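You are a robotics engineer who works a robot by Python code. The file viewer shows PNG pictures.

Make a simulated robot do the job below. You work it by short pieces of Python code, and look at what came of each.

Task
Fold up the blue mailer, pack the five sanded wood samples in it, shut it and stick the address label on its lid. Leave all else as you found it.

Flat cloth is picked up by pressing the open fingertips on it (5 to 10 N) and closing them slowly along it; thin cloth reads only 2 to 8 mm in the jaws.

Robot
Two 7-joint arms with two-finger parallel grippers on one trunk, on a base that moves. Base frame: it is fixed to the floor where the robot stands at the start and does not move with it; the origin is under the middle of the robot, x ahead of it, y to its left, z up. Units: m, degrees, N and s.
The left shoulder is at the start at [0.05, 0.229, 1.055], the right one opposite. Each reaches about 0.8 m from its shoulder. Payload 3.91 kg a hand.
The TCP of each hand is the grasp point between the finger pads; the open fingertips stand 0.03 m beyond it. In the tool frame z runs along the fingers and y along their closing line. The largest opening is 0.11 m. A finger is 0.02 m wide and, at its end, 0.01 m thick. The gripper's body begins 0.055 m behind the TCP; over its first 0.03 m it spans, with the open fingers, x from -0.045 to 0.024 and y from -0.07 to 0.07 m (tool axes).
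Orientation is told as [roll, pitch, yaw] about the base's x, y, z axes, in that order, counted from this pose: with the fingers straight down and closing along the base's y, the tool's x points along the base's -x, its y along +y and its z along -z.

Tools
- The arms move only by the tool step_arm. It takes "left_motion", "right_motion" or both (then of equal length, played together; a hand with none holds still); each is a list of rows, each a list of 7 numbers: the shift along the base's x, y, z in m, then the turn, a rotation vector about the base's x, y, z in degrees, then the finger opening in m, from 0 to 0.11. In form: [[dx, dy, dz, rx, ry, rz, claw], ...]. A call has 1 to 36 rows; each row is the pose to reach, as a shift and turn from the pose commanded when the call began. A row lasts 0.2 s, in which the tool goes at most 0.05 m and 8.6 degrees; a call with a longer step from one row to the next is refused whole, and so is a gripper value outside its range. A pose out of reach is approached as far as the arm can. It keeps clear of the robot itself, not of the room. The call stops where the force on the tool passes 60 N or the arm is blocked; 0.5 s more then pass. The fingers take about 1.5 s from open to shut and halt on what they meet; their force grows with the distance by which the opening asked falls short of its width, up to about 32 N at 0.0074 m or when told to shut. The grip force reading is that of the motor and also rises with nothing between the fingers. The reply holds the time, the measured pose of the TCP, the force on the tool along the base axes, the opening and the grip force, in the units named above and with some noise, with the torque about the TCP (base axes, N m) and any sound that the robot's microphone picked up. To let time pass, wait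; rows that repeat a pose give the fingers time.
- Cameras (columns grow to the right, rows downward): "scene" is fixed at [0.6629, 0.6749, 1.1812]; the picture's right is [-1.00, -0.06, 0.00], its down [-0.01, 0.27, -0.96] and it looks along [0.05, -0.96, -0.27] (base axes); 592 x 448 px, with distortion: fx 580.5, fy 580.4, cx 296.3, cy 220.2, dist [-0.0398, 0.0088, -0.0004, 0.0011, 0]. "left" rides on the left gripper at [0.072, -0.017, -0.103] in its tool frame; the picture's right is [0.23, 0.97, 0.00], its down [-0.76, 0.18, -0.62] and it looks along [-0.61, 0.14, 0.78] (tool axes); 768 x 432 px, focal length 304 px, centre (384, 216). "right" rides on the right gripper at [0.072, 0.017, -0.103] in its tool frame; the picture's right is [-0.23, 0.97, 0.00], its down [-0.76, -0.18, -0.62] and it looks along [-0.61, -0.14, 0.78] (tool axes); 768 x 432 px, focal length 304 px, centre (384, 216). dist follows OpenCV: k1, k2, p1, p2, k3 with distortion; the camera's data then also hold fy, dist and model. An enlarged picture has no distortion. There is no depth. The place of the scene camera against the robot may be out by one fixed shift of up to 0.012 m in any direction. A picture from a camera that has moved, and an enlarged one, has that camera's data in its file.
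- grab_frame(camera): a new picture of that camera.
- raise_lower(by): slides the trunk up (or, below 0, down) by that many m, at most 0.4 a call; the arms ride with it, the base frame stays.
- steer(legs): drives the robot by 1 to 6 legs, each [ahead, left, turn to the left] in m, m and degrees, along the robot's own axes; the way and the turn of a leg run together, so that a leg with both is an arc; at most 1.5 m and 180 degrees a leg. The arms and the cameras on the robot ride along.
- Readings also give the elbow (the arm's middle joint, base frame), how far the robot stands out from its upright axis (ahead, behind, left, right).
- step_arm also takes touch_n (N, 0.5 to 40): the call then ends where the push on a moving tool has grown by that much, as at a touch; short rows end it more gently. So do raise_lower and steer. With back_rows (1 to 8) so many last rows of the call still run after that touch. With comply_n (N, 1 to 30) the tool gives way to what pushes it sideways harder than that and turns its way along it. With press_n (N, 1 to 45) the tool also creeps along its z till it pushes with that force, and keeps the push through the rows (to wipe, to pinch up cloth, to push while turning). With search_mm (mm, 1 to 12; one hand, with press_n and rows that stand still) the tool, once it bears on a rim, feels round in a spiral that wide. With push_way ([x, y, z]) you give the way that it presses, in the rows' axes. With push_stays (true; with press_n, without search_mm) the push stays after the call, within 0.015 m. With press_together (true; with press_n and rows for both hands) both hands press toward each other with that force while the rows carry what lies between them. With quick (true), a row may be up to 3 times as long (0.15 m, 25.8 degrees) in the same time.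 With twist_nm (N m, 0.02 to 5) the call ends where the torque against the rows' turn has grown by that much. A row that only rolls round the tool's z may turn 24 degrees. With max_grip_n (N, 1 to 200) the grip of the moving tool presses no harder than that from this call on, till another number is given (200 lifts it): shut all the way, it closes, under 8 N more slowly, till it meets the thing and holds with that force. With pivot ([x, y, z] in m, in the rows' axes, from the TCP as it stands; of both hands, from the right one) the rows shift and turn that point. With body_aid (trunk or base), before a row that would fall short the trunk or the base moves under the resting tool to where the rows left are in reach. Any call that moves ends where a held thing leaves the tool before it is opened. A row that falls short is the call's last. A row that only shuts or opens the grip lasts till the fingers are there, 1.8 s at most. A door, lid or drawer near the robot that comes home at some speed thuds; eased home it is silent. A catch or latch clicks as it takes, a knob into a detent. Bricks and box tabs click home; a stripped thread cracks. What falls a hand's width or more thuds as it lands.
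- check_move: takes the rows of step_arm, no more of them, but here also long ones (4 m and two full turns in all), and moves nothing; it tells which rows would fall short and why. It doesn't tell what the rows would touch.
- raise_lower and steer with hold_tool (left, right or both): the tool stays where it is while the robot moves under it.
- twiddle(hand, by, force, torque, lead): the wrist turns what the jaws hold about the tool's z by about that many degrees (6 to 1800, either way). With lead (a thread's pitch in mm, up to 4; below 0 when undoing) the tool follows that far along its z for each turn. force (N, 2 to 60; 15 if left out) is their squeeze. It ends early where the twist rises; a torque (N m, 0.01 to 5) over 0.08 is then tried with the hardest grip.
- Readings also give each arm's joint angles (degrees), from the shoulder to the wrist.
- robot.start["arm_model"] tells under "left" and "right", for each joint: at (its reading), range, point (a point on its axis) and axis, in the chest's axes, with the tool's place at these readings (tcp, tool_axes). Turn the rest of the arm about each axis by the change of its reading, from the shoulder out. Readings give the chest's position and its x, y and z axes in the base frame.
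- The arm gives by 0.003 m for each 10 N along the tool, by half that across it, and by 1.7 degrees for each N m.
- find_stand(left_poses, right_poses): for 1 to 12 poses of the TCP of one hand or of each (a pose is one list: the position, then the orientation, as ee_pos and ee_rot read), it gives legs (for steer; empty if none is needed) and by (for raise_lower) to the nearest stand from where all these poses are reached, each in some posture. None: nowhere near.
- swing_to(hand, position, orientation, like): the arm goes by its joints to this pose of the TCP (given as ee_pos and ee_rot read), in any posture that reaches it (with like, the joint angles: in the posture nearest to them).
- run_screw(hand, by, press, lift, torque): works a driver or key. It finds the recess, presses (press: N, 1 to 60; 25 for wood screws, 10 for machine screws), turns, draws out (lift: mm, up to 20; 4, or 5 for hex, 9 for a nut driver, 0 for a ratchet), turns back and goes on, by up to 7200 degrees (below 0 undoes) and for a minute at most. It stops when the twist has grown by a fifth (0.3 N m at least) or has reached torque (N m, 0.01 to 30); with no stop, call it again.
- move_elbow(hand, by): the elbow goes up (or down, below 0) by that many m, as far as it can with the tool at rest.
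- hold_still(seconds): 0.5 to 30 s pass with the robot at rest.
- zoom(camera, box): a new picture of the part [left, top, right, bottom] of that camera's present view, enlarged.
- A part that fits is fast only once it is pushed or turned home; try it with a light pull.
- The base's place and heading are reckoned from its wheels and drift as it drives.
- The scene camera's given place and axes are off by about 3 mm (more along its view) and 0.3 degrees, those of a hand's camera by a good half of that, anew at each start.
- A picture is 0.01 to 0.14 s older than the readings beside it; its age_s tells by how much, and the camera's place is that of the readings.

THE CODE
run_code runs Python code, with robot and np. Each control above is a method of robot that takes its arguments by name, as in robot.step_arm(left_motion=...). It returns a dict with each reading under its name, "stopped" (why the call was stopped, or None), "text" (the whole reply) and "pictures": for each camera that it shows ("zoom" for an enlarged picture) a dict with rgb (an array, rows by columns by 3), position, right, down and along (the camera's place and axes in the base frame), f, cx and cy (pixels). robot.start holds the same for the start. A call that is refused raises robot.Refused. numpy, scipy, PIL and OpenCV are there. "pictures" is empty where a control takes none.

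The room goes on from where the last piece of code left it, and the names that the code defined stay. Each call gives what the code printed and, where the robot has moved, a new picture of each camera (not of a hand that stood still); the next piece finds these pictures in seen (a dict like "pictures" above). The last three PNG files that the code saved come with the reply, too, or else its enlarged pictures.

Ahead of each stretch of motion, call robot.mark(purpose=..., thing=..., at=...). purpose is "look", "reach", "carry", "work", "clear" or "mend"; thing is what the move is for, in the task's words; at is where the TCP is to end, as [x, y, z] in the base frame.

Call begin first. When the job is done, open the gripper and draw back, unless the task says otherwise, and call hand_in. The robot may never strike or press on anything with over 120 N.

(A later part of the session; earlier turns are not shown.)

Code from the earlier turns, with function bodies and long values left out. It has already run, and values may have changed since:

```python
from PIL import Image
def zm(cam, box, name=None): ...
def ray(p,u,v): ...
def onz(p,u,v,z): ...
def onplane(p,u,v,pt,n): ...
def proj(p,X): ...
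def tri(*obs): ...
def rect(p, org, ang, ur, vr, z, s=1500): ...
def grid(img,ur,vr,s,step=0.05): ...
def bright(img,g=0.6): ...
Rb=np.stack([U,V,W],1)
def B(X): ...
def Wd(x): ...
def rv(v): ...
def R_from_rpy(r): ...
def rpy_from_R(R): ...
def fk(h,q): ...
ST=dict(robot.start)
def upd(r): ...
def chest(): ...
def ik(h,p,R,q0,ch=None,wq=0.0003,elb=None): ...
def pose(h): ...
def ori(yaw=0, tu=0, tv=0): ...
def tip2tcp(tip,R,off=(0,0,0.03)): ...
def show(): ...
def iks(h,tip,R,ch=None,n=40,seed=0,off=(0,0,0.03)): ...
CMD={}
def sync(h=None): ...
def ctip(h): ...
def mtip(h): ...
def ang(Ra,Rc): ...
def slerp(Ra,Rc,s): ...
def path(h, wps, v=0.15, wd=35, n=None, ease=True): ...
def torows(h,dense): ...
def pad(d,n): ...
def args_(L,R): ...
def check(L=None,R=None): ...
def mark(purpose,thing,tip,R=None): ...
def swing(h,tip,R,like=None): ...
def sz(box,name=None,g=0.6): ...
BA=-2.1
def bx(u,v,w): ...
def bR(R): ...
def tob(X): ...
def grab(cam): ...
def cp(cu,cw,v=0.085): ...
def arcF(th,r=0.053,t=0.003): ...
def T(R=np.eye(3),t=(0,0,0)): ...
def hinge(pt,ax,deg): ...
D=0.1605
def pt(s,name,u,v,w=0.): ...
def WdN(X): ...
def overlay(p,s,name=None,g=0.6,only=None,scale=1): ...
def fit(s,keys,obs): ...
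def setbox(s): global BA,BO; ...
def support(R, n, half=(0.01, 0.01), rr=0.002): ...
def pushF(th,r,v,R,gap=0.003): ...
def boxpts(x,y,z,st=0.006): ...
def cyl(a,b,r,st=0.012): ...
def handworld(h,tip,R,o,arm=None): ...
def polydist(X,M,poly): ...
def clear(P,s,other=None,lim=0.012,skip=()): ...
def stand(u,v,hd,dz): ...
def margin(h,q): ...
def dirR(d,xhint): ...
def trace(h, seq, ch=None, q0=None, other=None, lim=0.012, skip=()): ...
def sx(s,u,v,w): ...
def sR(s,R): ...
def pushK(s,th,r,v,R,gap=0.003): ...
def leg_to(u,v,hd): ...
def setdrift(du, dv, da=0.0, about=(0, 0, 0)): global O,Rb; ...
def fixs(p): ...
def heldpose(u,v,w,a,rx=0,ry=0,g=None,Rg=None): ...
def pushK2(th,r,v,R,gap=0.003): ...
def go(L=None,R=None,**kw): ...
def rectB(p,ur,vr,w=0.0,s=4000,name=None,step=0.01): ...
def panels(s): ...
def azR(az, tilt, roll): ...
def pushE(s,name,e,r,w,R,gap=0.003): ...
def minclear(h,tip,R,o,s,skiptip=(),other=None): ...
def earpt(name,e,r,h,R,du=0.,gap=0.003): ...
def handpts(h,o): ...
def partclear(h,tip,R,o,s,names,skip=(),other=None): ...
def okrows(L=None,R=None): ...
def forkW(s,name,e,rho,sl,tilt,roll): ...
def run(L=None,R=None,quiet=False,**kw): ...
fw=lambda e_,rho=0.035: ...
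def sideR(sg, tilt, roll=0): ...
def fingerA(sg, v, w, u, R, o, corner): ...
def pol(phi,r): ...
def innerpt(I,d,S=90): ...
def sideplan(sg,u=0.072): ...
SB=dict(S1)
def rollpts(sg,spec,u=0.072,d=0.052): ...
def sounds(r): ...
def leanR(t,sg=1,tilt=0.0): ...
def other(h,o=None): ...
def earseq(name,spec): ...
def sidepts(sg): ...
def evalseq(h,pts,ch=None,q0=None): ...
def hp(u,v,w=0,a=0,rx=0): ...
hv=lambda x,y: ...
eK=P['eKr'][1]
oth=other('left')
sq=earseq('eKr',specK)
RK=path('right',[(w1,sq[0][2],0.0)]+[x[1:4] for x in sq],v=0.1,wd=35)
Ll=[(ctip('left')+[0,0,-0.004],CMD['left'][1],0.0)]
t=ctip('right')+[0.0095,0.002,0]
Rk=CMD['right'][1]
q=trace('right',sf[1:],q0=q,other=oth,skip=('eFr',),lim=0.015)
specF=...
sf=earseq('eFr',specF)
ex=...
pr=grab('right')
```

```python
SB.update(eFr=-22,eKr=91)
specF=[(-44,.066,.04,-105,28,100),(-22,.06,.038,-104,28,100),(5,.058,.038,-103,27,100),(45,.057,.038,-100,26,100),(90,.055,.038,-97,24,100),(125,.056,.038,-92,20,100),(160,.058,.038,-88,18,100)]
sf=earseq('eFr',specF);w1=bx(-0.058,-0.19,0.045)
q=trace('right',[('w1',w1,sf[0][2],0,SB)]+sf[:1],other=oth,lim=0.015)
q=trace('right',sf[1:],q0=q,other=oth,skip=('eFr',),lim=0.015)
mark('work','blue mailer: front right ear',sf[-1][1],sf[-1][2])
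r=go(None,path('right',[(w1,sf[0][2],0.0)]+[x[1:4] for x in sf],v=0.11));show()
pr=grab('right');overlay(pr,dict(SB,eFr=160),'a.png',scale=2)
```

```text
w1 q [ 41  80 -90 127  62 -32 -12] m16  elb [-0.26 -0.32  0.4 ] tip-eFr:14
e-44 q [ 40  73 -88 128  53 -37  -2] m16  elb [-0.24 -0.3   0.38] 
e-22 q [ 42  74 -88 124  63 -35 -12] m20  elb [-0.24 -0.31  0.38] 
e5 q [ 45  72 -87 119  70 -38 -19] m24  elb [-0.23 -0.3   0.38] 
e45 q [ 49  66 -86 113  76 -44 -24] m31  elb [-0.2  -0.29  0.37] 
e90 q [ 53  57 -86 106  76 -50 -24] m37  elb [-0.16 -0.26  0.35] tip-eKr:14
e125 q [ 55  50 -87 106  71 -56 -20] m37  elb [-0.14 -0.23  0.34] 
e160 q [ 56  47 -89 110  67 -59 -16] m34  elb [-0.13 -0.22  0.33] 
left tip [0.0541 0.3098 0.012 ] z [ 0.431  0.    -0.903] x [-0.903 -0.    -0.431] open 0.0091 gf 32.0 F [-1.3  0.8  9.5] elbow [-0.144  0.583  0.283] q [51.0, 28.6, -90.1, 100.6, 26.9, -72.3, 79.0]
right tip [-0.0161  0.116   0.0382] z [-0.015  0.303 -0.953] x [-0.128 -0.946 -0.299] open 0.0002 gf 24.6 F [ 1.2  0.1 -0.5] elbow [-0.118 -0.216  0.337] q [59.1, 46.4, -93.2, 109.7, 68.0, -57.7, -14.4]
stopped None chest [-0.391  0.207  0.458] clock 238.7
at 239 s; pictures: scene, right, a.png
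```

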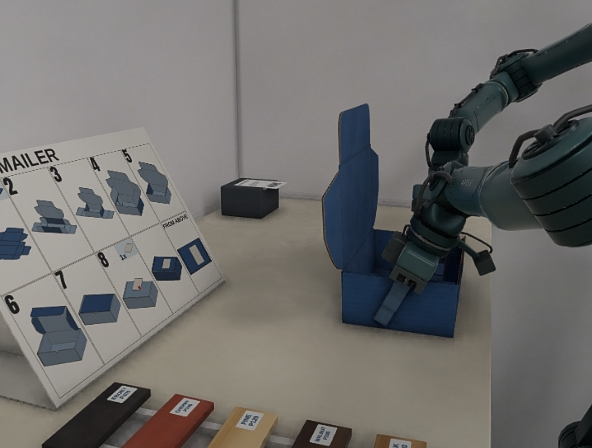

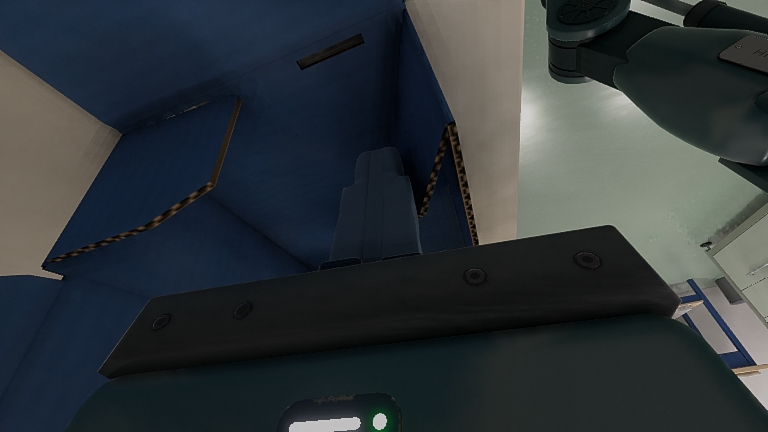

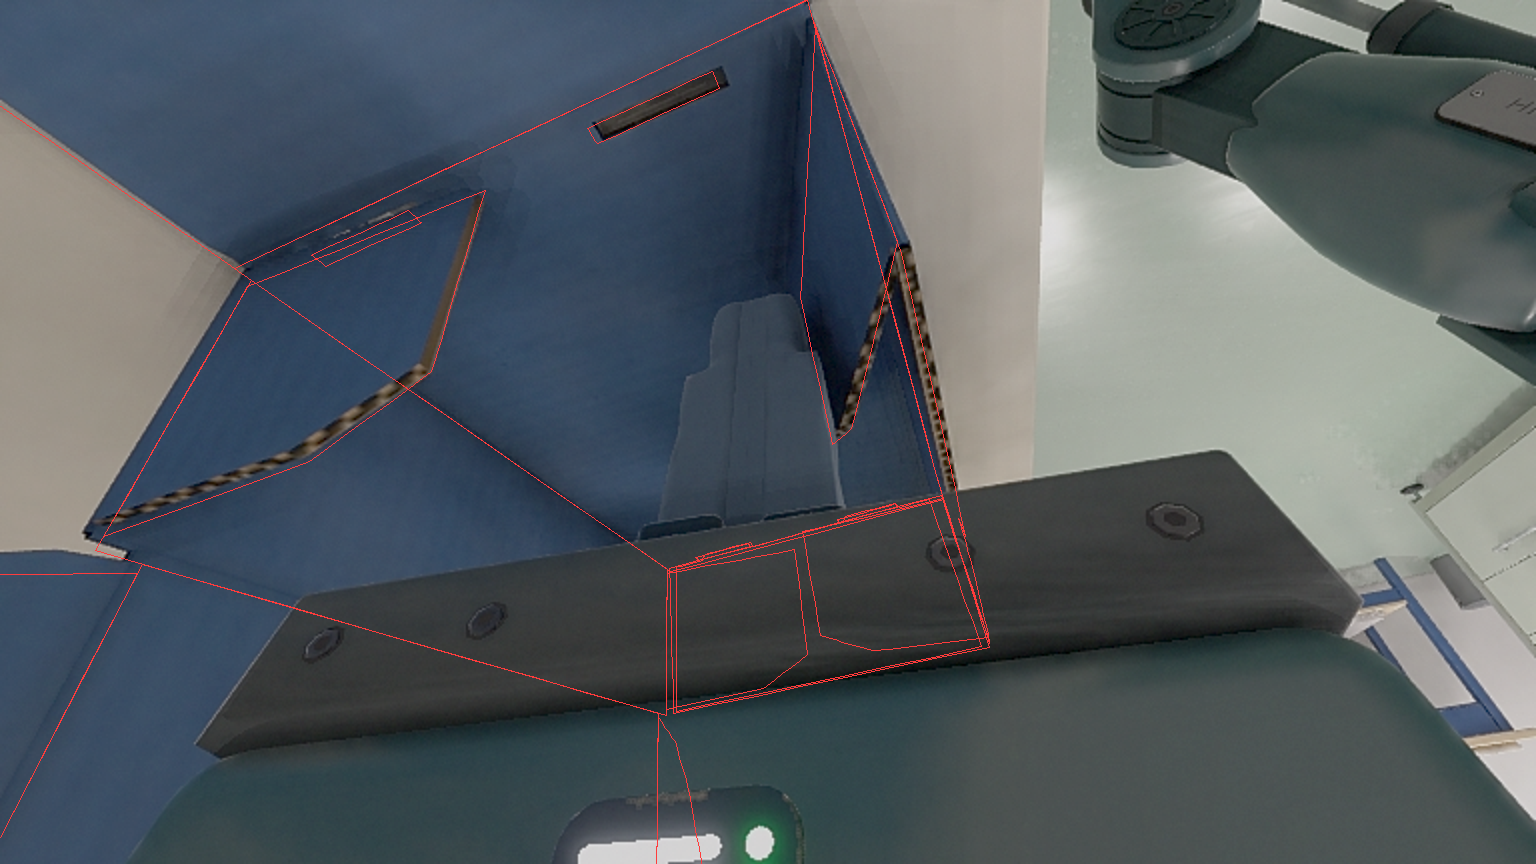

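```python
r=upd(robot.hold_still(seconds=2.5))
SB.update(u=-0.0505,v=0.1895,a=0.3,K=89.3,eFr=90);setbox(SB)
R50=sideR(-1,50);Rf=CMD['right'][1]
ex=[(bx(0.052,-0.09,0.06),Rf,0.0),(bx(0.062,-0.15,0.095),slerp(Rf,R50,0.25),0.0),(bx(0.072,-0.26,0.10),slerp(Rf,R50,0.7),0.0),(bx(0.075,-0.325,0.06),R50,0.0),(bx(0.075,-0.32,0.02),R50,0.0)]
Rr=path('right',ex,v=0.17,wd=38)
tL0,RL0=ctip('left').copy(),CMD['left'][1].copy();piv=bx(0.1,0.125,-0.003)
def tipL(th):
    Q=rv([0,0,BA])@rv([-th,0,0])@rv([0,0,-BA]);return piv+Q@(tL0-piv)+[0,0,0.002*th/8],Q@RL0,0.0
n=len(Rr);Ll=[tipL(0)]*(n-3)+[tipL(x) for x in (2.7,5.4,8)]
trace('right',[(str(i),*e,SB) for i,e in enumerate(ex)],other=oth,lim=0.015)
mark('reach','blue mailer: right side flap',ex[-1][0],R50)
r=go(Ll,Rr);show()
pr=grab('right');overlay(pr,SB,'a.png',scale=2)
```

```text
0 q [ 62  49 -91 109  73 -59 -19] m34  elb [-0.12 -0.23  0.35] tip-eFr:14
1 q [ 61  60 -85 106  93 -60 -21] m37  elb [-0.16 -0.27  0.38] 
2 q [ 54  72 -80  89 125 -63 -25] m39  elb [-0.21 -0.3   0.39] 
3 q [ 45  70 -79  70 143 -67 -26] m21  elb [-0.22 -0.3   0.37] 
4 q [ 42  65 -79  63 144 -66 -31] m20  elb [-0.21 -0.28  0.35] 
left tip [0.0553 0.3133 0.0116] z [ 0.432 -0.115 -0.895] x [-0.902 -0.063 -0.427] open 0.0091 gf 30.9 F [-0.5 -0.3  2.4] elbow [-0.155  0.602  0.284] q [49.3, 33.1, -87.8, 102.4, 28.2, -64.2, 79.1]
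right tip [ 0.0267 -0.132   0.0195] z [-0.008  0.768 -0.64 ] x [-1.    -0.007  0.003] open 0.0002 gf 25.0 F [-0.8  1.   0.1] elbow [-0.206 -0.284  0.348] q [42.4, 64.3, -79.7, 62.3, 144.3, -66.7, -31.2]
stopped None chest [-0.39   0.207  0.457] clock 244.5
at 245 s; pictures: scene, right, left, a.png
```

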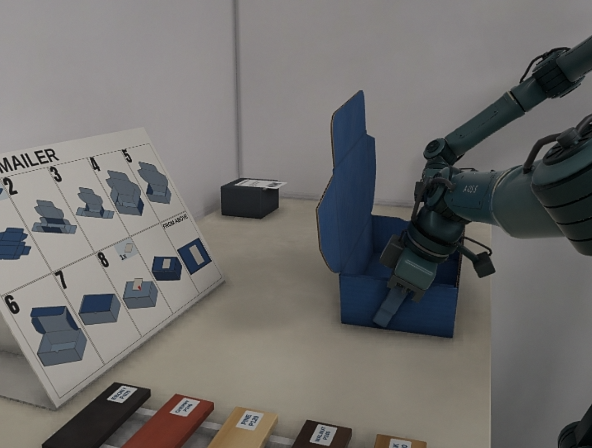

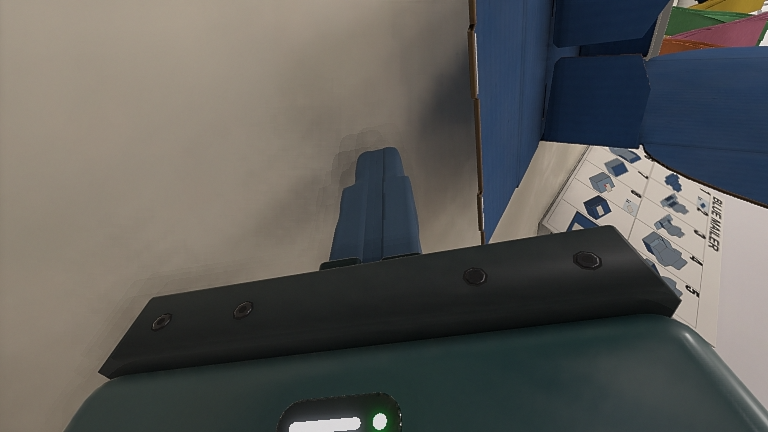

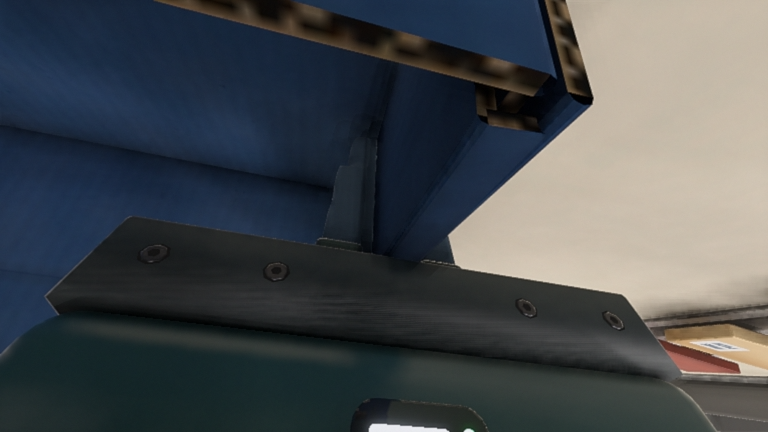

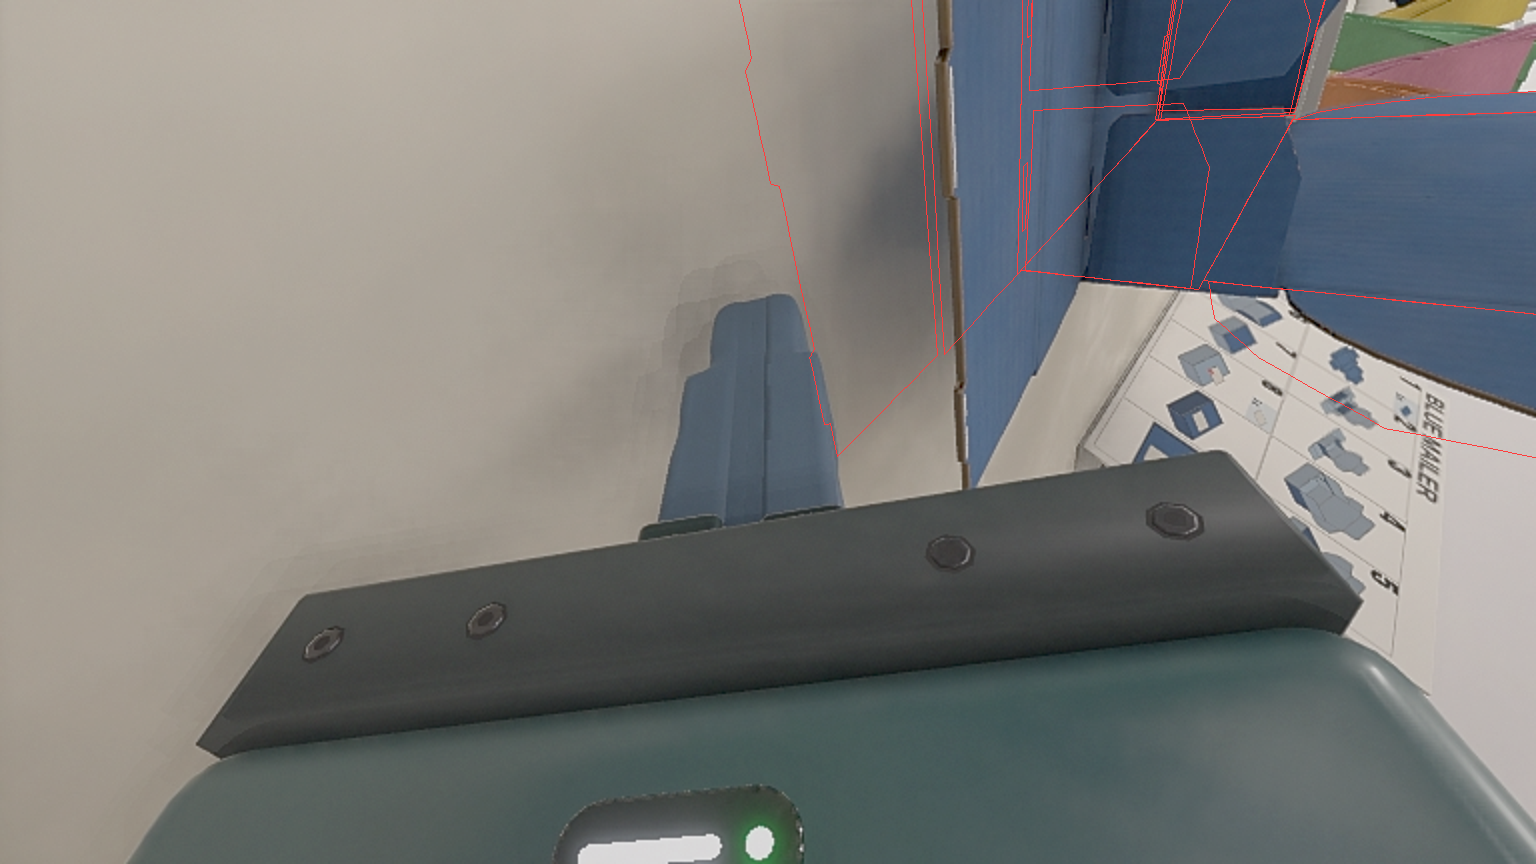

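```python
print(B(onplane(pr,hv(955,197),Wd(bx(0,-0.287,0)),Rb@np.array([0,1,0.]))) if False else '')
s=fit(dict(SB,rx=-7,w=0.015,Sr=0),['rx','Sr'],[(pr,('Sr',D,-0.1235),hv(1083,279)),(pr,('Sr',D,-0.2025),hv(1036,374))]);print(pt(s,'Ir',0.08,-0.286))
up=[(bx(0.075,-0.262,0.019),R50,0.0)]
for phi,r_ in [(28,.144),(42,.141),(56,.134),(70,.128),(84,.125)]:
    R=sideR(-1,50-(phi-28)/56*8);up.append((fingerA(-1,*pol(phi,r_),0.075,R,0,1),R,0.0))
Rr=path('right',up,v=0.1);print(len(Rr),[ (t-bx(0,0,0)).round(3)[1:] for t,_,_ in Rr])
k=[i for i,(t,_,_) in enumerate(Rr) if t[2]>0.03][0]
Ll=[tipL(8)]*k+[tipL(x) for x in (5.4,2.7,0)]
mark('work','blue mailer: right side wall',up[-1][0],up[-1][1])
r=go(Ll,Rr);show()
pr=grab('right');overlay(pr,dict(SB,Sr=80,Ir=8),'a.png',scale=2)
```

```text
{'rx': -7.8915, 'Sr': -1.7139} res mm [-0.   0.3  0.2 -1.9]
[ 0.031  -0.094   0.0494]
13 [array([-0.31,  0.02]), array([-0.291,  0.019]), array([-0.271,  0.019]), array([-0.261,  0.029]), array([-0.258,  0.048]), array([-0.251,  0.065]), array([-0.24 ,  0.079]), array([-0.225,  0.091]), array([-0.209,  0.1  ]), array([-0.191,  0.106]), array([-0.173,  0.112]), array([-0.154,  0.115]), array([-0.145,  0.116])]
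left tip [0.0548 0.3113 0.0121] z [ 0.431  0.003 -0.903] x [-0.903 -0.006 -0.431] open 0.0091 gf 31.4 F [-0.   1.2  9.3] elbow [-0.144  0.58   0.278] q [50.6, 28.8, -89.3, 100.5, 26.8, -72.5, 78.6]
right tip [0.0271 0.0427 0.1164] z [-0.004  0.669 -0.743] x [-1.    -0.005 -0.   ] open 0.0002 gf 25.2 F [-1.  -0.5  1. ] elbow [-0.182 -0.287  0.39 ] q [61.4, 66.1, -87.9, 103.9, 114.3, -46.2, 20.5]
stopped None chest [-0.391  0.207  0.458] clock 248.1
at 248 s; pictures: scene, right, left, a.png
```

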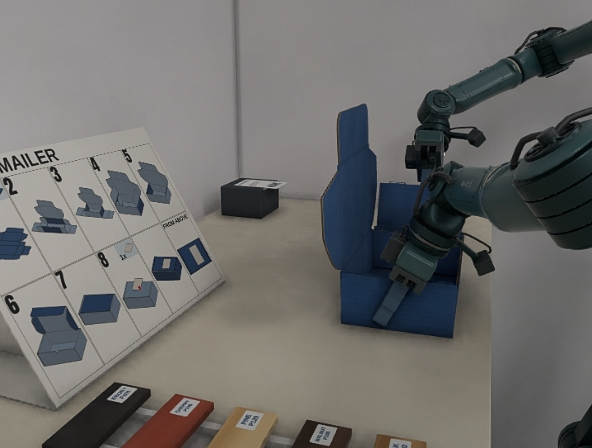

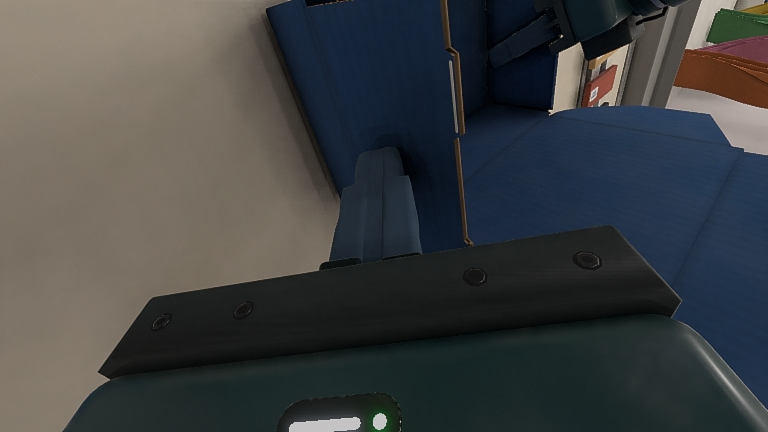

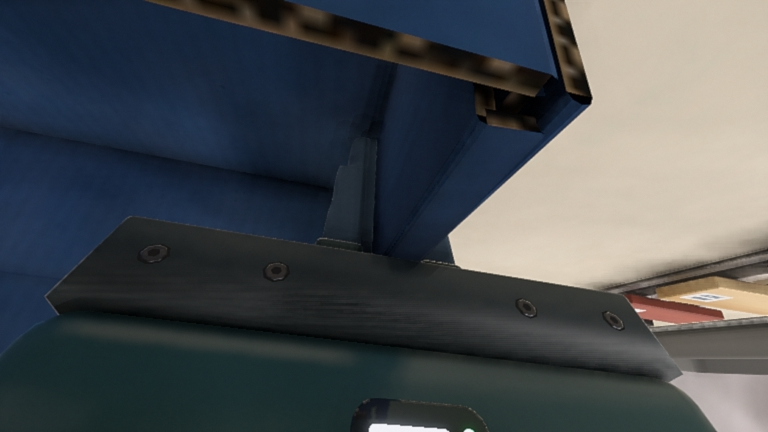

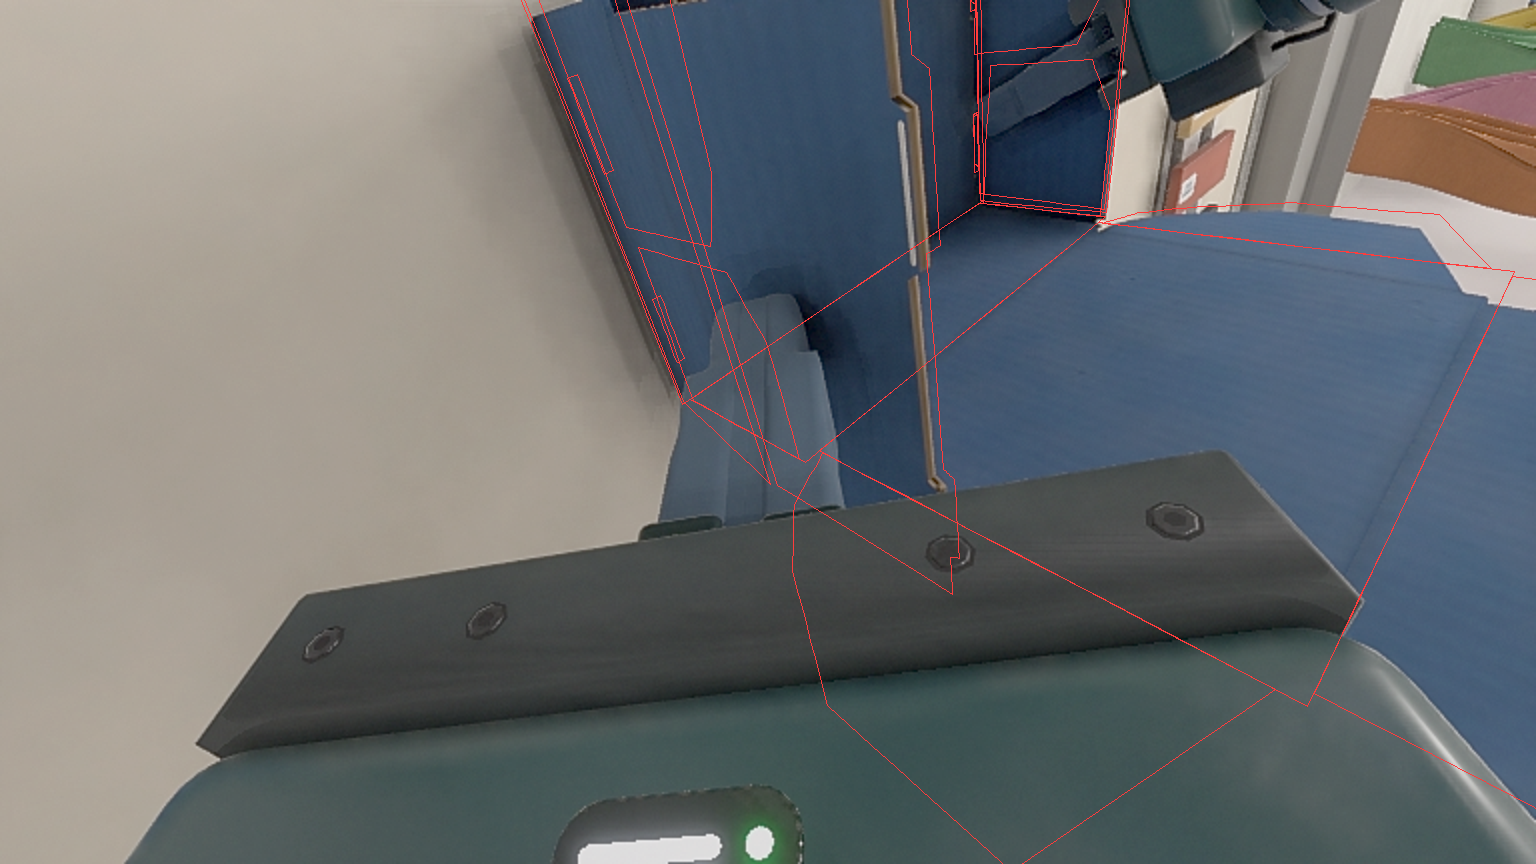

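```python
SB.update(u=-0.0495,K=88,Sr=90);setbox(SB)
rp=rollpts(-1,[(8,40,.025,1),(30,37,.05,1),(55,33,.066,1),(75,29,.068,.7),(92,24,.068,.4),(110,19,.064,.1),(130,13,.054,0),(148,6,.041,0)],u=0.078)
for t,R,o in rp: print((t-bx(0,0,0)).round(4),o)
trace('right',[(str(i),*e,dict(SB,Ir=I)) for i,(e,I) in enumerate(zip(rp,(8,30,55,75,92,110,130,148)))],other=oth,lim=0.012,skip=('Ir',))
mark('work','blue mailer: right inner wall',rp[-1][0],rp[-1][1])
r=go(None,path('right',rp,v=0.07,wd=25));show();print(sounds(r))
pr=grab('right');overlay(pr,dict(SB,Sr=90,Ir=148),'a.png',scale=2)
```

```text
[ 0.0787 -0.1341  0.1212] 0.025
[ 0.0787 -0.1247  0.1085] 0.05
[ 0.0786 -0.1144  0.0909] 0.066
[ 0.0786 -0.1052  0.0777] 0.068
[ 0.0785 -0.1011  0.0662] 0.068
[ 0.0785 -0.0996  0.0541] 0.064
[ 0.0785 -0.1027  0.0419] 0.054
[ 0.0786 -0.1084  0.0338] 0.041
0 q [ 64  64 -89 106 109 -46  27] m38  elb [-0.17 -0.28  0.39] 
1 q [ 65  62 -91 106 104 -46  33] m38  elb [-0.16 -0.27  0.39] 
2 q [ 65  58 -93 105  97 -46  40] m38  elb [-0.15 -0.26  0.38] 
3 q [ 66  55 -95 105  90 -47  47] m39  elb [-0.13 -0.25  0.38] tip-Sr:10
4 q [ 67  51 -97 105  84 -50  53] m39  elb [-0.12 -0.24  0.38] tip-eFr:11 tip-eKr:12 tip-Sr:8
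5 q [ 68  48 -99 104  79 -53  59] m40  elb [-0.11 -0.22  0.37] tip-eFr:8 tip-eKr:10 tip-Sr:5
6 q [  69   45 -101  102   75  -57   63] m41  elb [-0.1  -0.21  0.37] tip-eFr:7 tip-eKr:9 tip-Sr:4 fing-Sr:10
7 q [  70   41 -103  101   71  -63   68] m42  elb [-0.09 -0.19  0.37] tip-eFr:7 tip-eKr:8 tip-Sr:4 fing-eFr:10 fing-eKr:11 fing-Sr:7
left tip [0.0548 0.3113 0.0121] z [ 0.431  0.003 -0.903] x [-0.903 -0.006 -0.431] open 0.0091 gf 31.4 F [ 0.9 -0.7  9. ] elbow [-0.148  0.581  0.279] q [50.4, 28.7, -89.4, 100.2, 26.6, -72.3, 78.6]
right tip [0.0308 0.0807 0.0351] z [-0.     0.113 -0.994] x [-1.    -0.003  0.   ] open 0.0412 gf 1.2 F [-0.5  1.7  3.2] elbow [-0.084 -0.196  0.369] q [70.5, 41.3, -103.3, 100.9, 72.1, -62.0, 67.5]
stopped None chest [-0.391  0.207  0.458] clock 250.8
[]
at 251 s; pictures: scene, right, a.png
```

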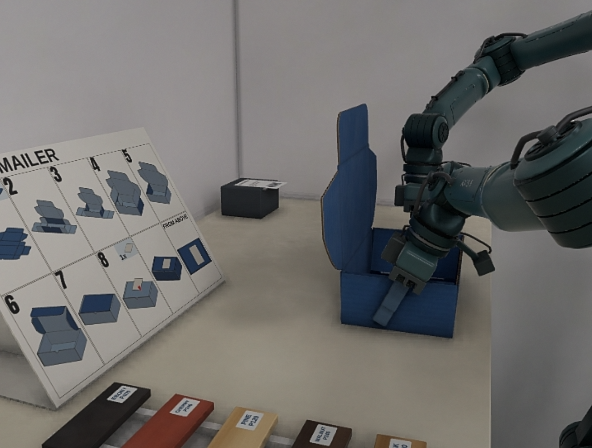

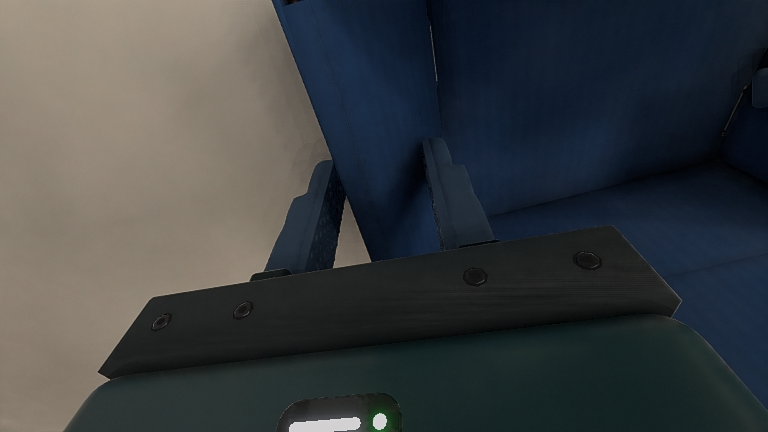

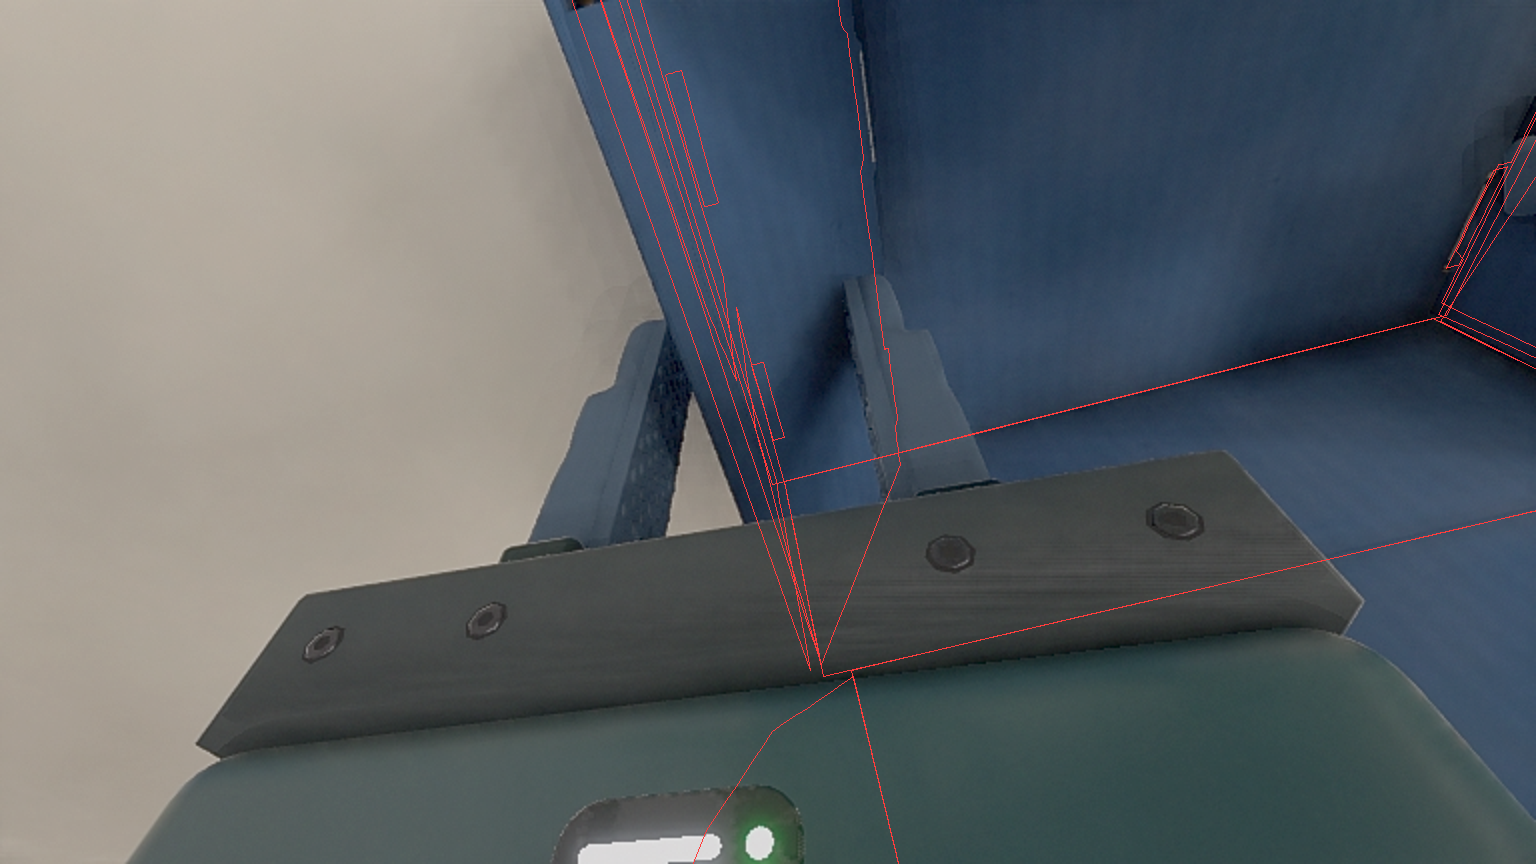

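```python
SB.update(u=-0.0485);setbox(SB)
wp=[(bx(0.095,-0.114,0.027),leanR(13,-1,5),0.029),(bx(0.11,-0.1185,0.021),leanR(26,-1,3),0.02)]
Rr=path('right',wp,v=0.06,wd=25)
Rr+=[(bx(0.11,-0.1205,0.0225),leanR(26,-1,5),0.008),(bx(0.11,-0.122,0.024),leanR(26,-1,7),0.0),(bx(0.11,-0.122,0.024),leanR(26,-1,7),0.0)]
mark('work','blue mailer: right inner wall',Rr[-1][0],Rr[-1][1])
r=go(None,Rr);show();print(sounds(r))
```

```text
left tip [0.0561 0.3117 0.0115] z [ 0.43   0.021 -0.903] x [-0.902 -0.033 -0.431] open 0.0092 gf 31.8 F [ 3.2 -5.3  8.9] elbow [-0.144  0.577  0.279] q [50.5, 27.8, -89.0, 99.9, 26.6, -73.9, 79.9]
right tip [0.061  0.0736 0.0292] z [ 0.431  0.144 -0.891] x [-0.9   -0.006 -0.437] open 0.0155 gf 32.1 F [-5.7  7.9 10.3] elbow [-0.107 -0.219  0.361] q [66.6, 46.4, -108.0, 111.0, 31.2, -54.0, 90.1]
stopped None chest [-0.392  0.207  0.457] clock 253.5
[]
at 253 s; pictures: scene, right
```

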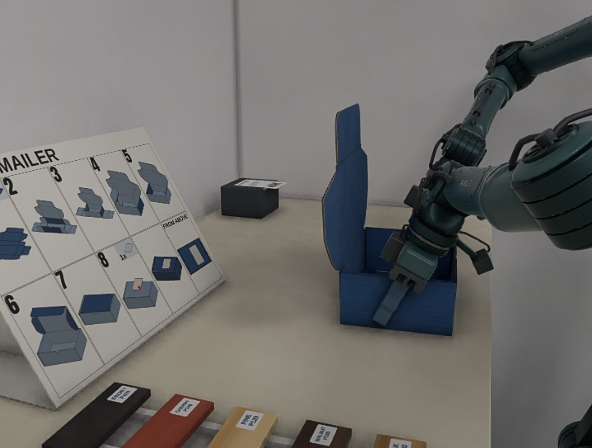

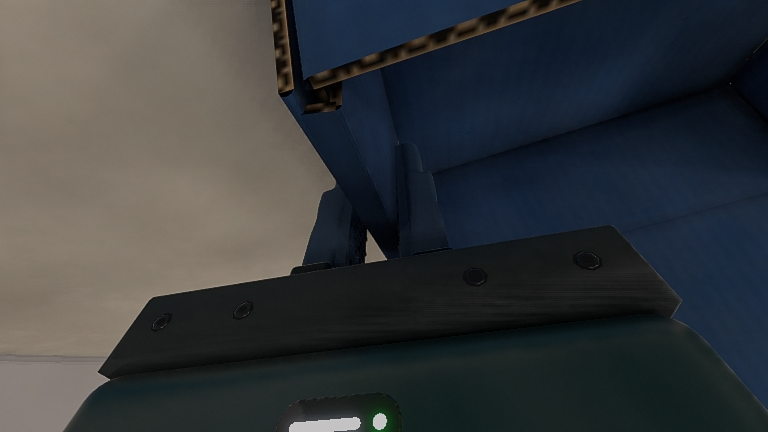

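```python
Rr=path('right',[(bx(0.109,-0.120,0.0335),leanR(26,-1,8),0.0)],n=3)
r=go(None,Rr);show();print(sounds(r))
Image.fromarray(bright(r['pictures']['right']['rgb'],0.55)).resize((1536,864),Image.BICUBIC).save('a.png')
```

```text
left tip [0.0578 0.3086 0.0118] z [ 0.433  0.013 -0.901] x [-0.901 -0.031 -0.434] open 0.0092 gf 31.7 F [ 4.3 -5.4  7. ] elbow [-0.145  0.581  0.279] q [50.5, 28.0, -89.0, 100.2, 26.6, -73.5, 79.9]
right tip [0.0604 0.0712 0.032 ] z [ 0.43   0.135 -0.893] x [-0.9   -0.009 -0.435] open 0.015 gf 32.2 F [-4.3  6.7 -3.5] elbow [-0.105 -0.218  0.364] q [66.9, 46.5, -107.9, 111.7, 31.3, -55.0, 90.2]
stopped None chest [-0.39   0.207  0.456] clock 254.3
[]
Traceback (most recent call last):
  File "code129", line 3, in <module>
    Image.fromarray(bright(r['pictures']['right']['rgb'],0.55)).resize((1536,864),Image.BICUBIC).save('a.png')
                           ~~~~~~~~~~~~~^^^^^^^^^
KeyError: 'right'
at 254 s; pictures: scene
```

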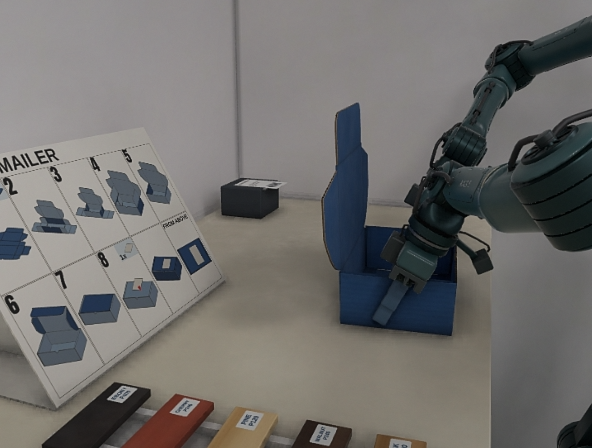

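```python
pr=grab('right');overlay(pr,dict(SB,Sr=88,Ir=172),'a.png',scale=2,g=0.5)
p=zm('right',[230,0,470,200]);Image.fromarray(bright(p['rgb'],0.45)).resize((1536,864),Image.BICUBIC).save('b.png')
pl=grab('left');Image.fromarray(bright(pl['rgb'],0.5)).resize((1536,864),Image.BICUBIC).save('c.png');print(ST['right_moment'],ST['left_moment'])
```

```text
[-0.32, 0.03, -0.19] [0.16, 0.45, 0.85]
at 254 s; pictures: a.png, b.png, c.png
```

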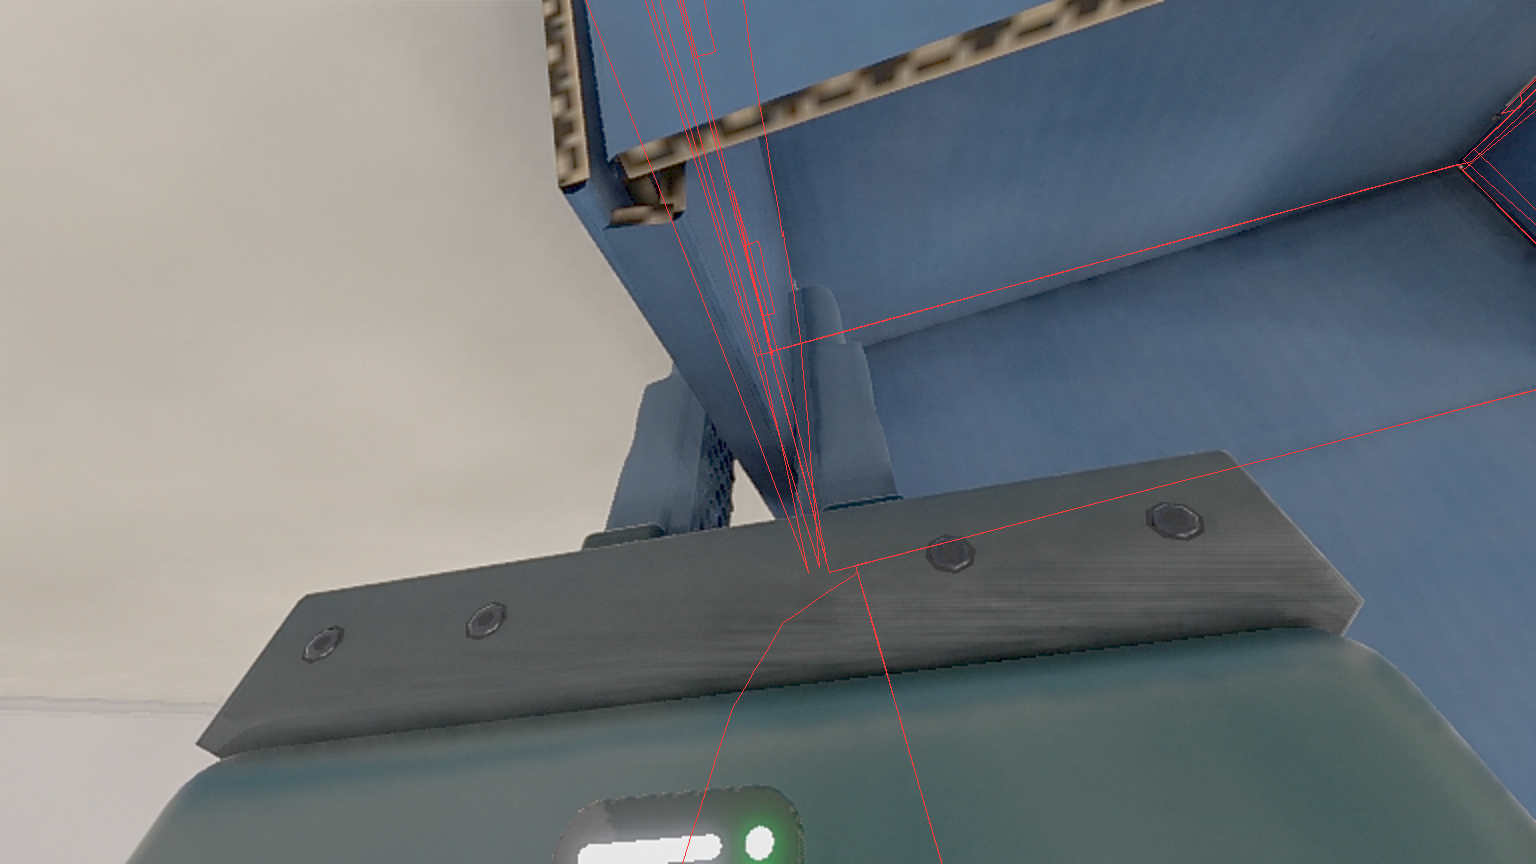

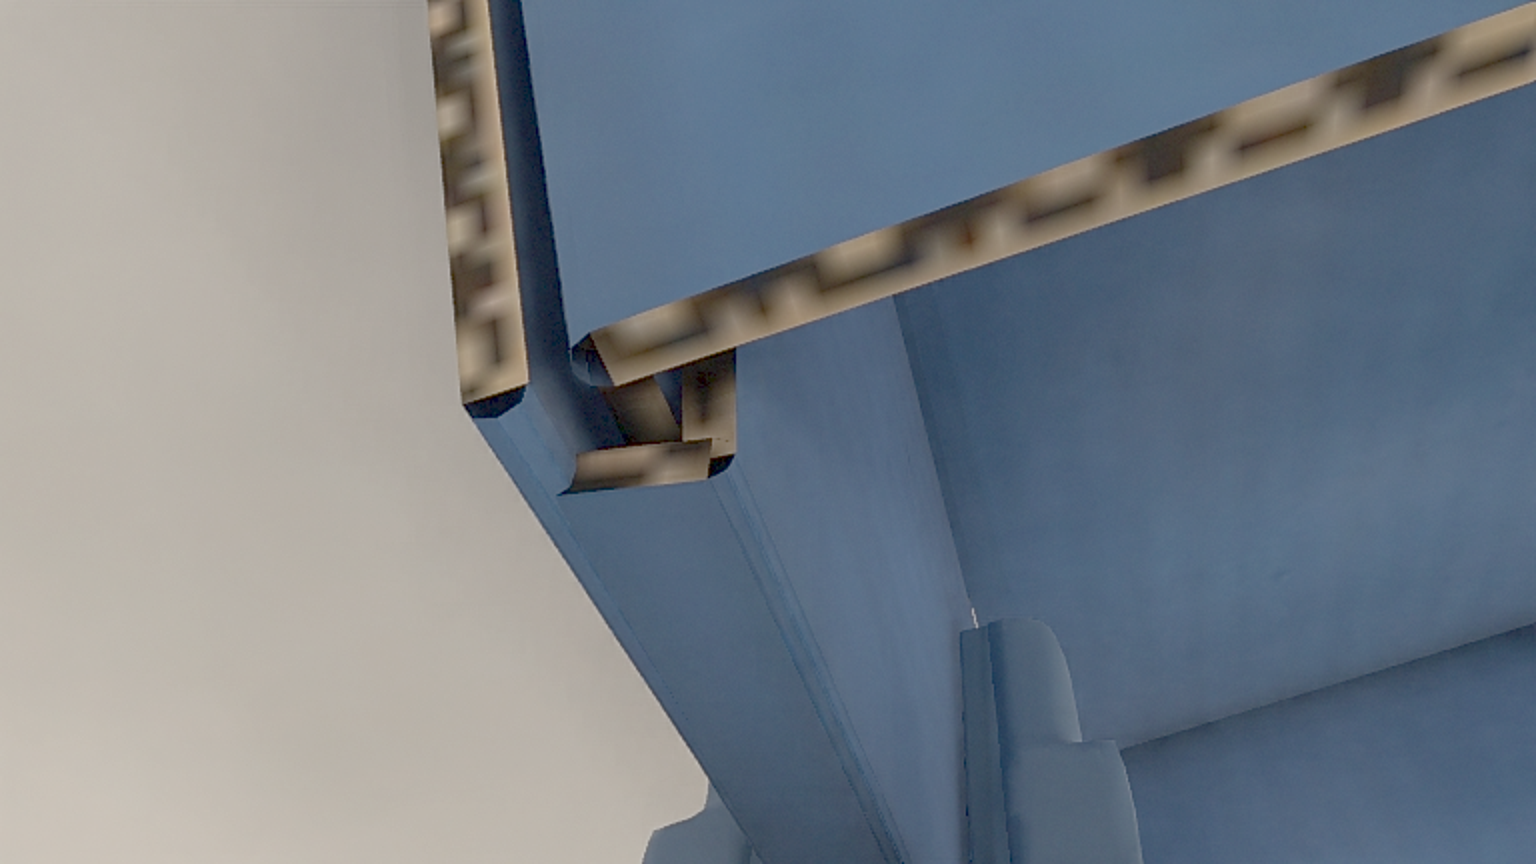

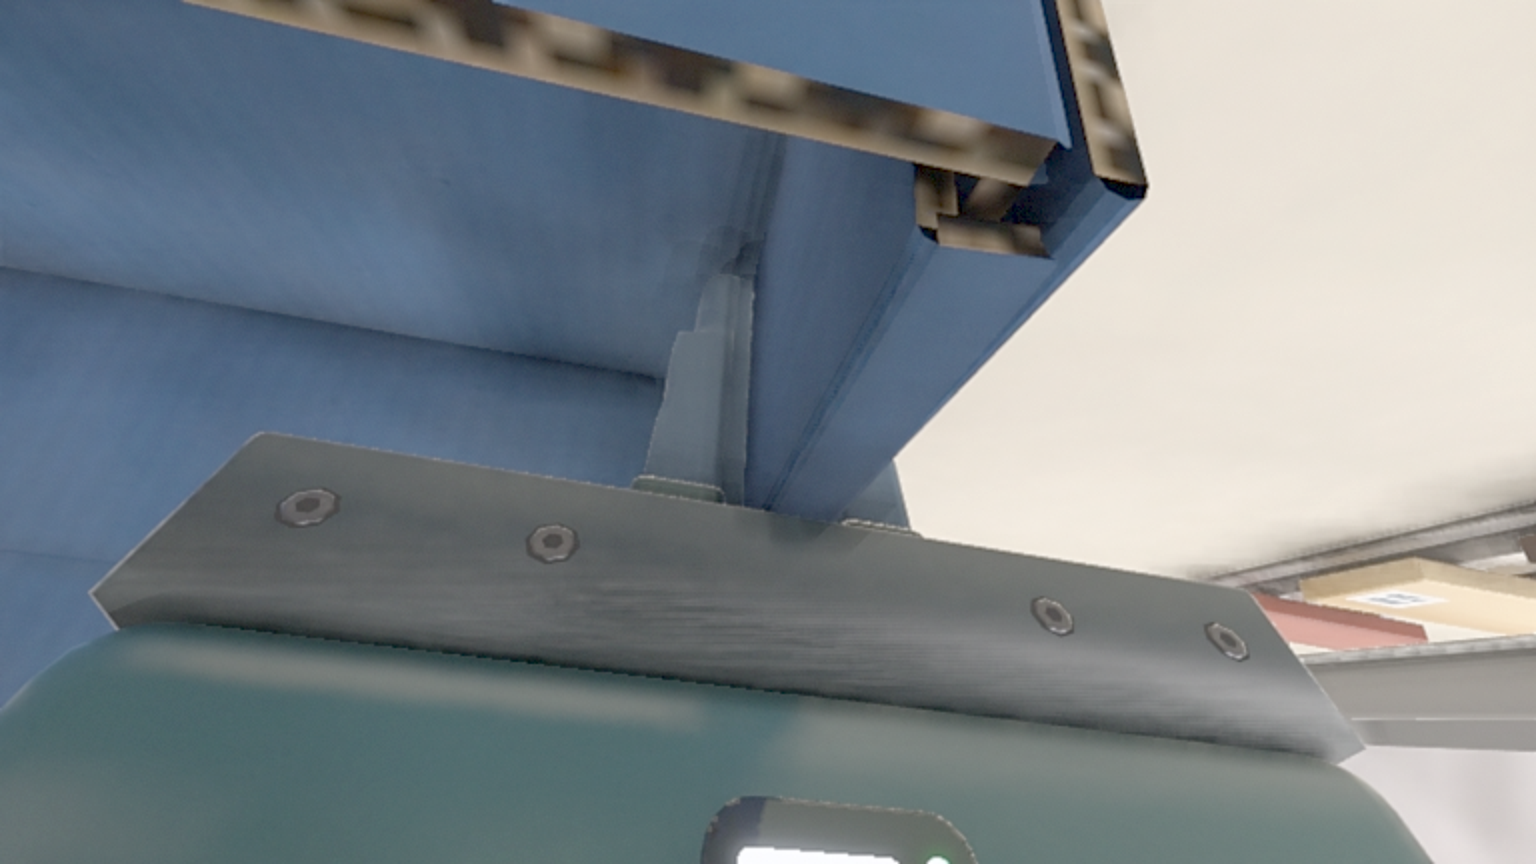

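```python
s=fit(dict(SB,Sr=89),['u','v','a','F','Sr'],[(pr,('base',D-0.0015,0.1153),hv(1463,163)),(pr,('F',-0.0765,-0.119,-0.003),hv(617,156)),(pr,('Sr',0.0005,-0.2025,-0.003),hv(561,184)),(pl,('Sl',0.0005,0.2025,-0.003),hv(1146,184)),(pl,('F',-0.0765,0.119,-0.003),hv(1057,141))])
overlay(pr,dict(s,Ir=172),'a.png',scale=2,g=0.5);overlay(pl,dict(s,Ir=172),'b.png',scale=2,g=0.5)
print(ctip('left'),mtip('left'),ctip('right'),mtip('right'))
```

```text
{'u': -0.0411, 'v': 0.1826, 'a': 4.1184, 'F': 91.6884, 'Sr': 89.7825} res mm [-0.3 -1.7  1.  -1.2  0.2  0.4 -0.4  0.9 -1.4 -0.3]
[0.0548 0.3099 0.0076] [0.0578 0.3086 0.0118] [0.0611 0.0701 0.0335] [0.0604 0.0712 0.032 ]
at 254 s; pictures: a.png, b.png
```

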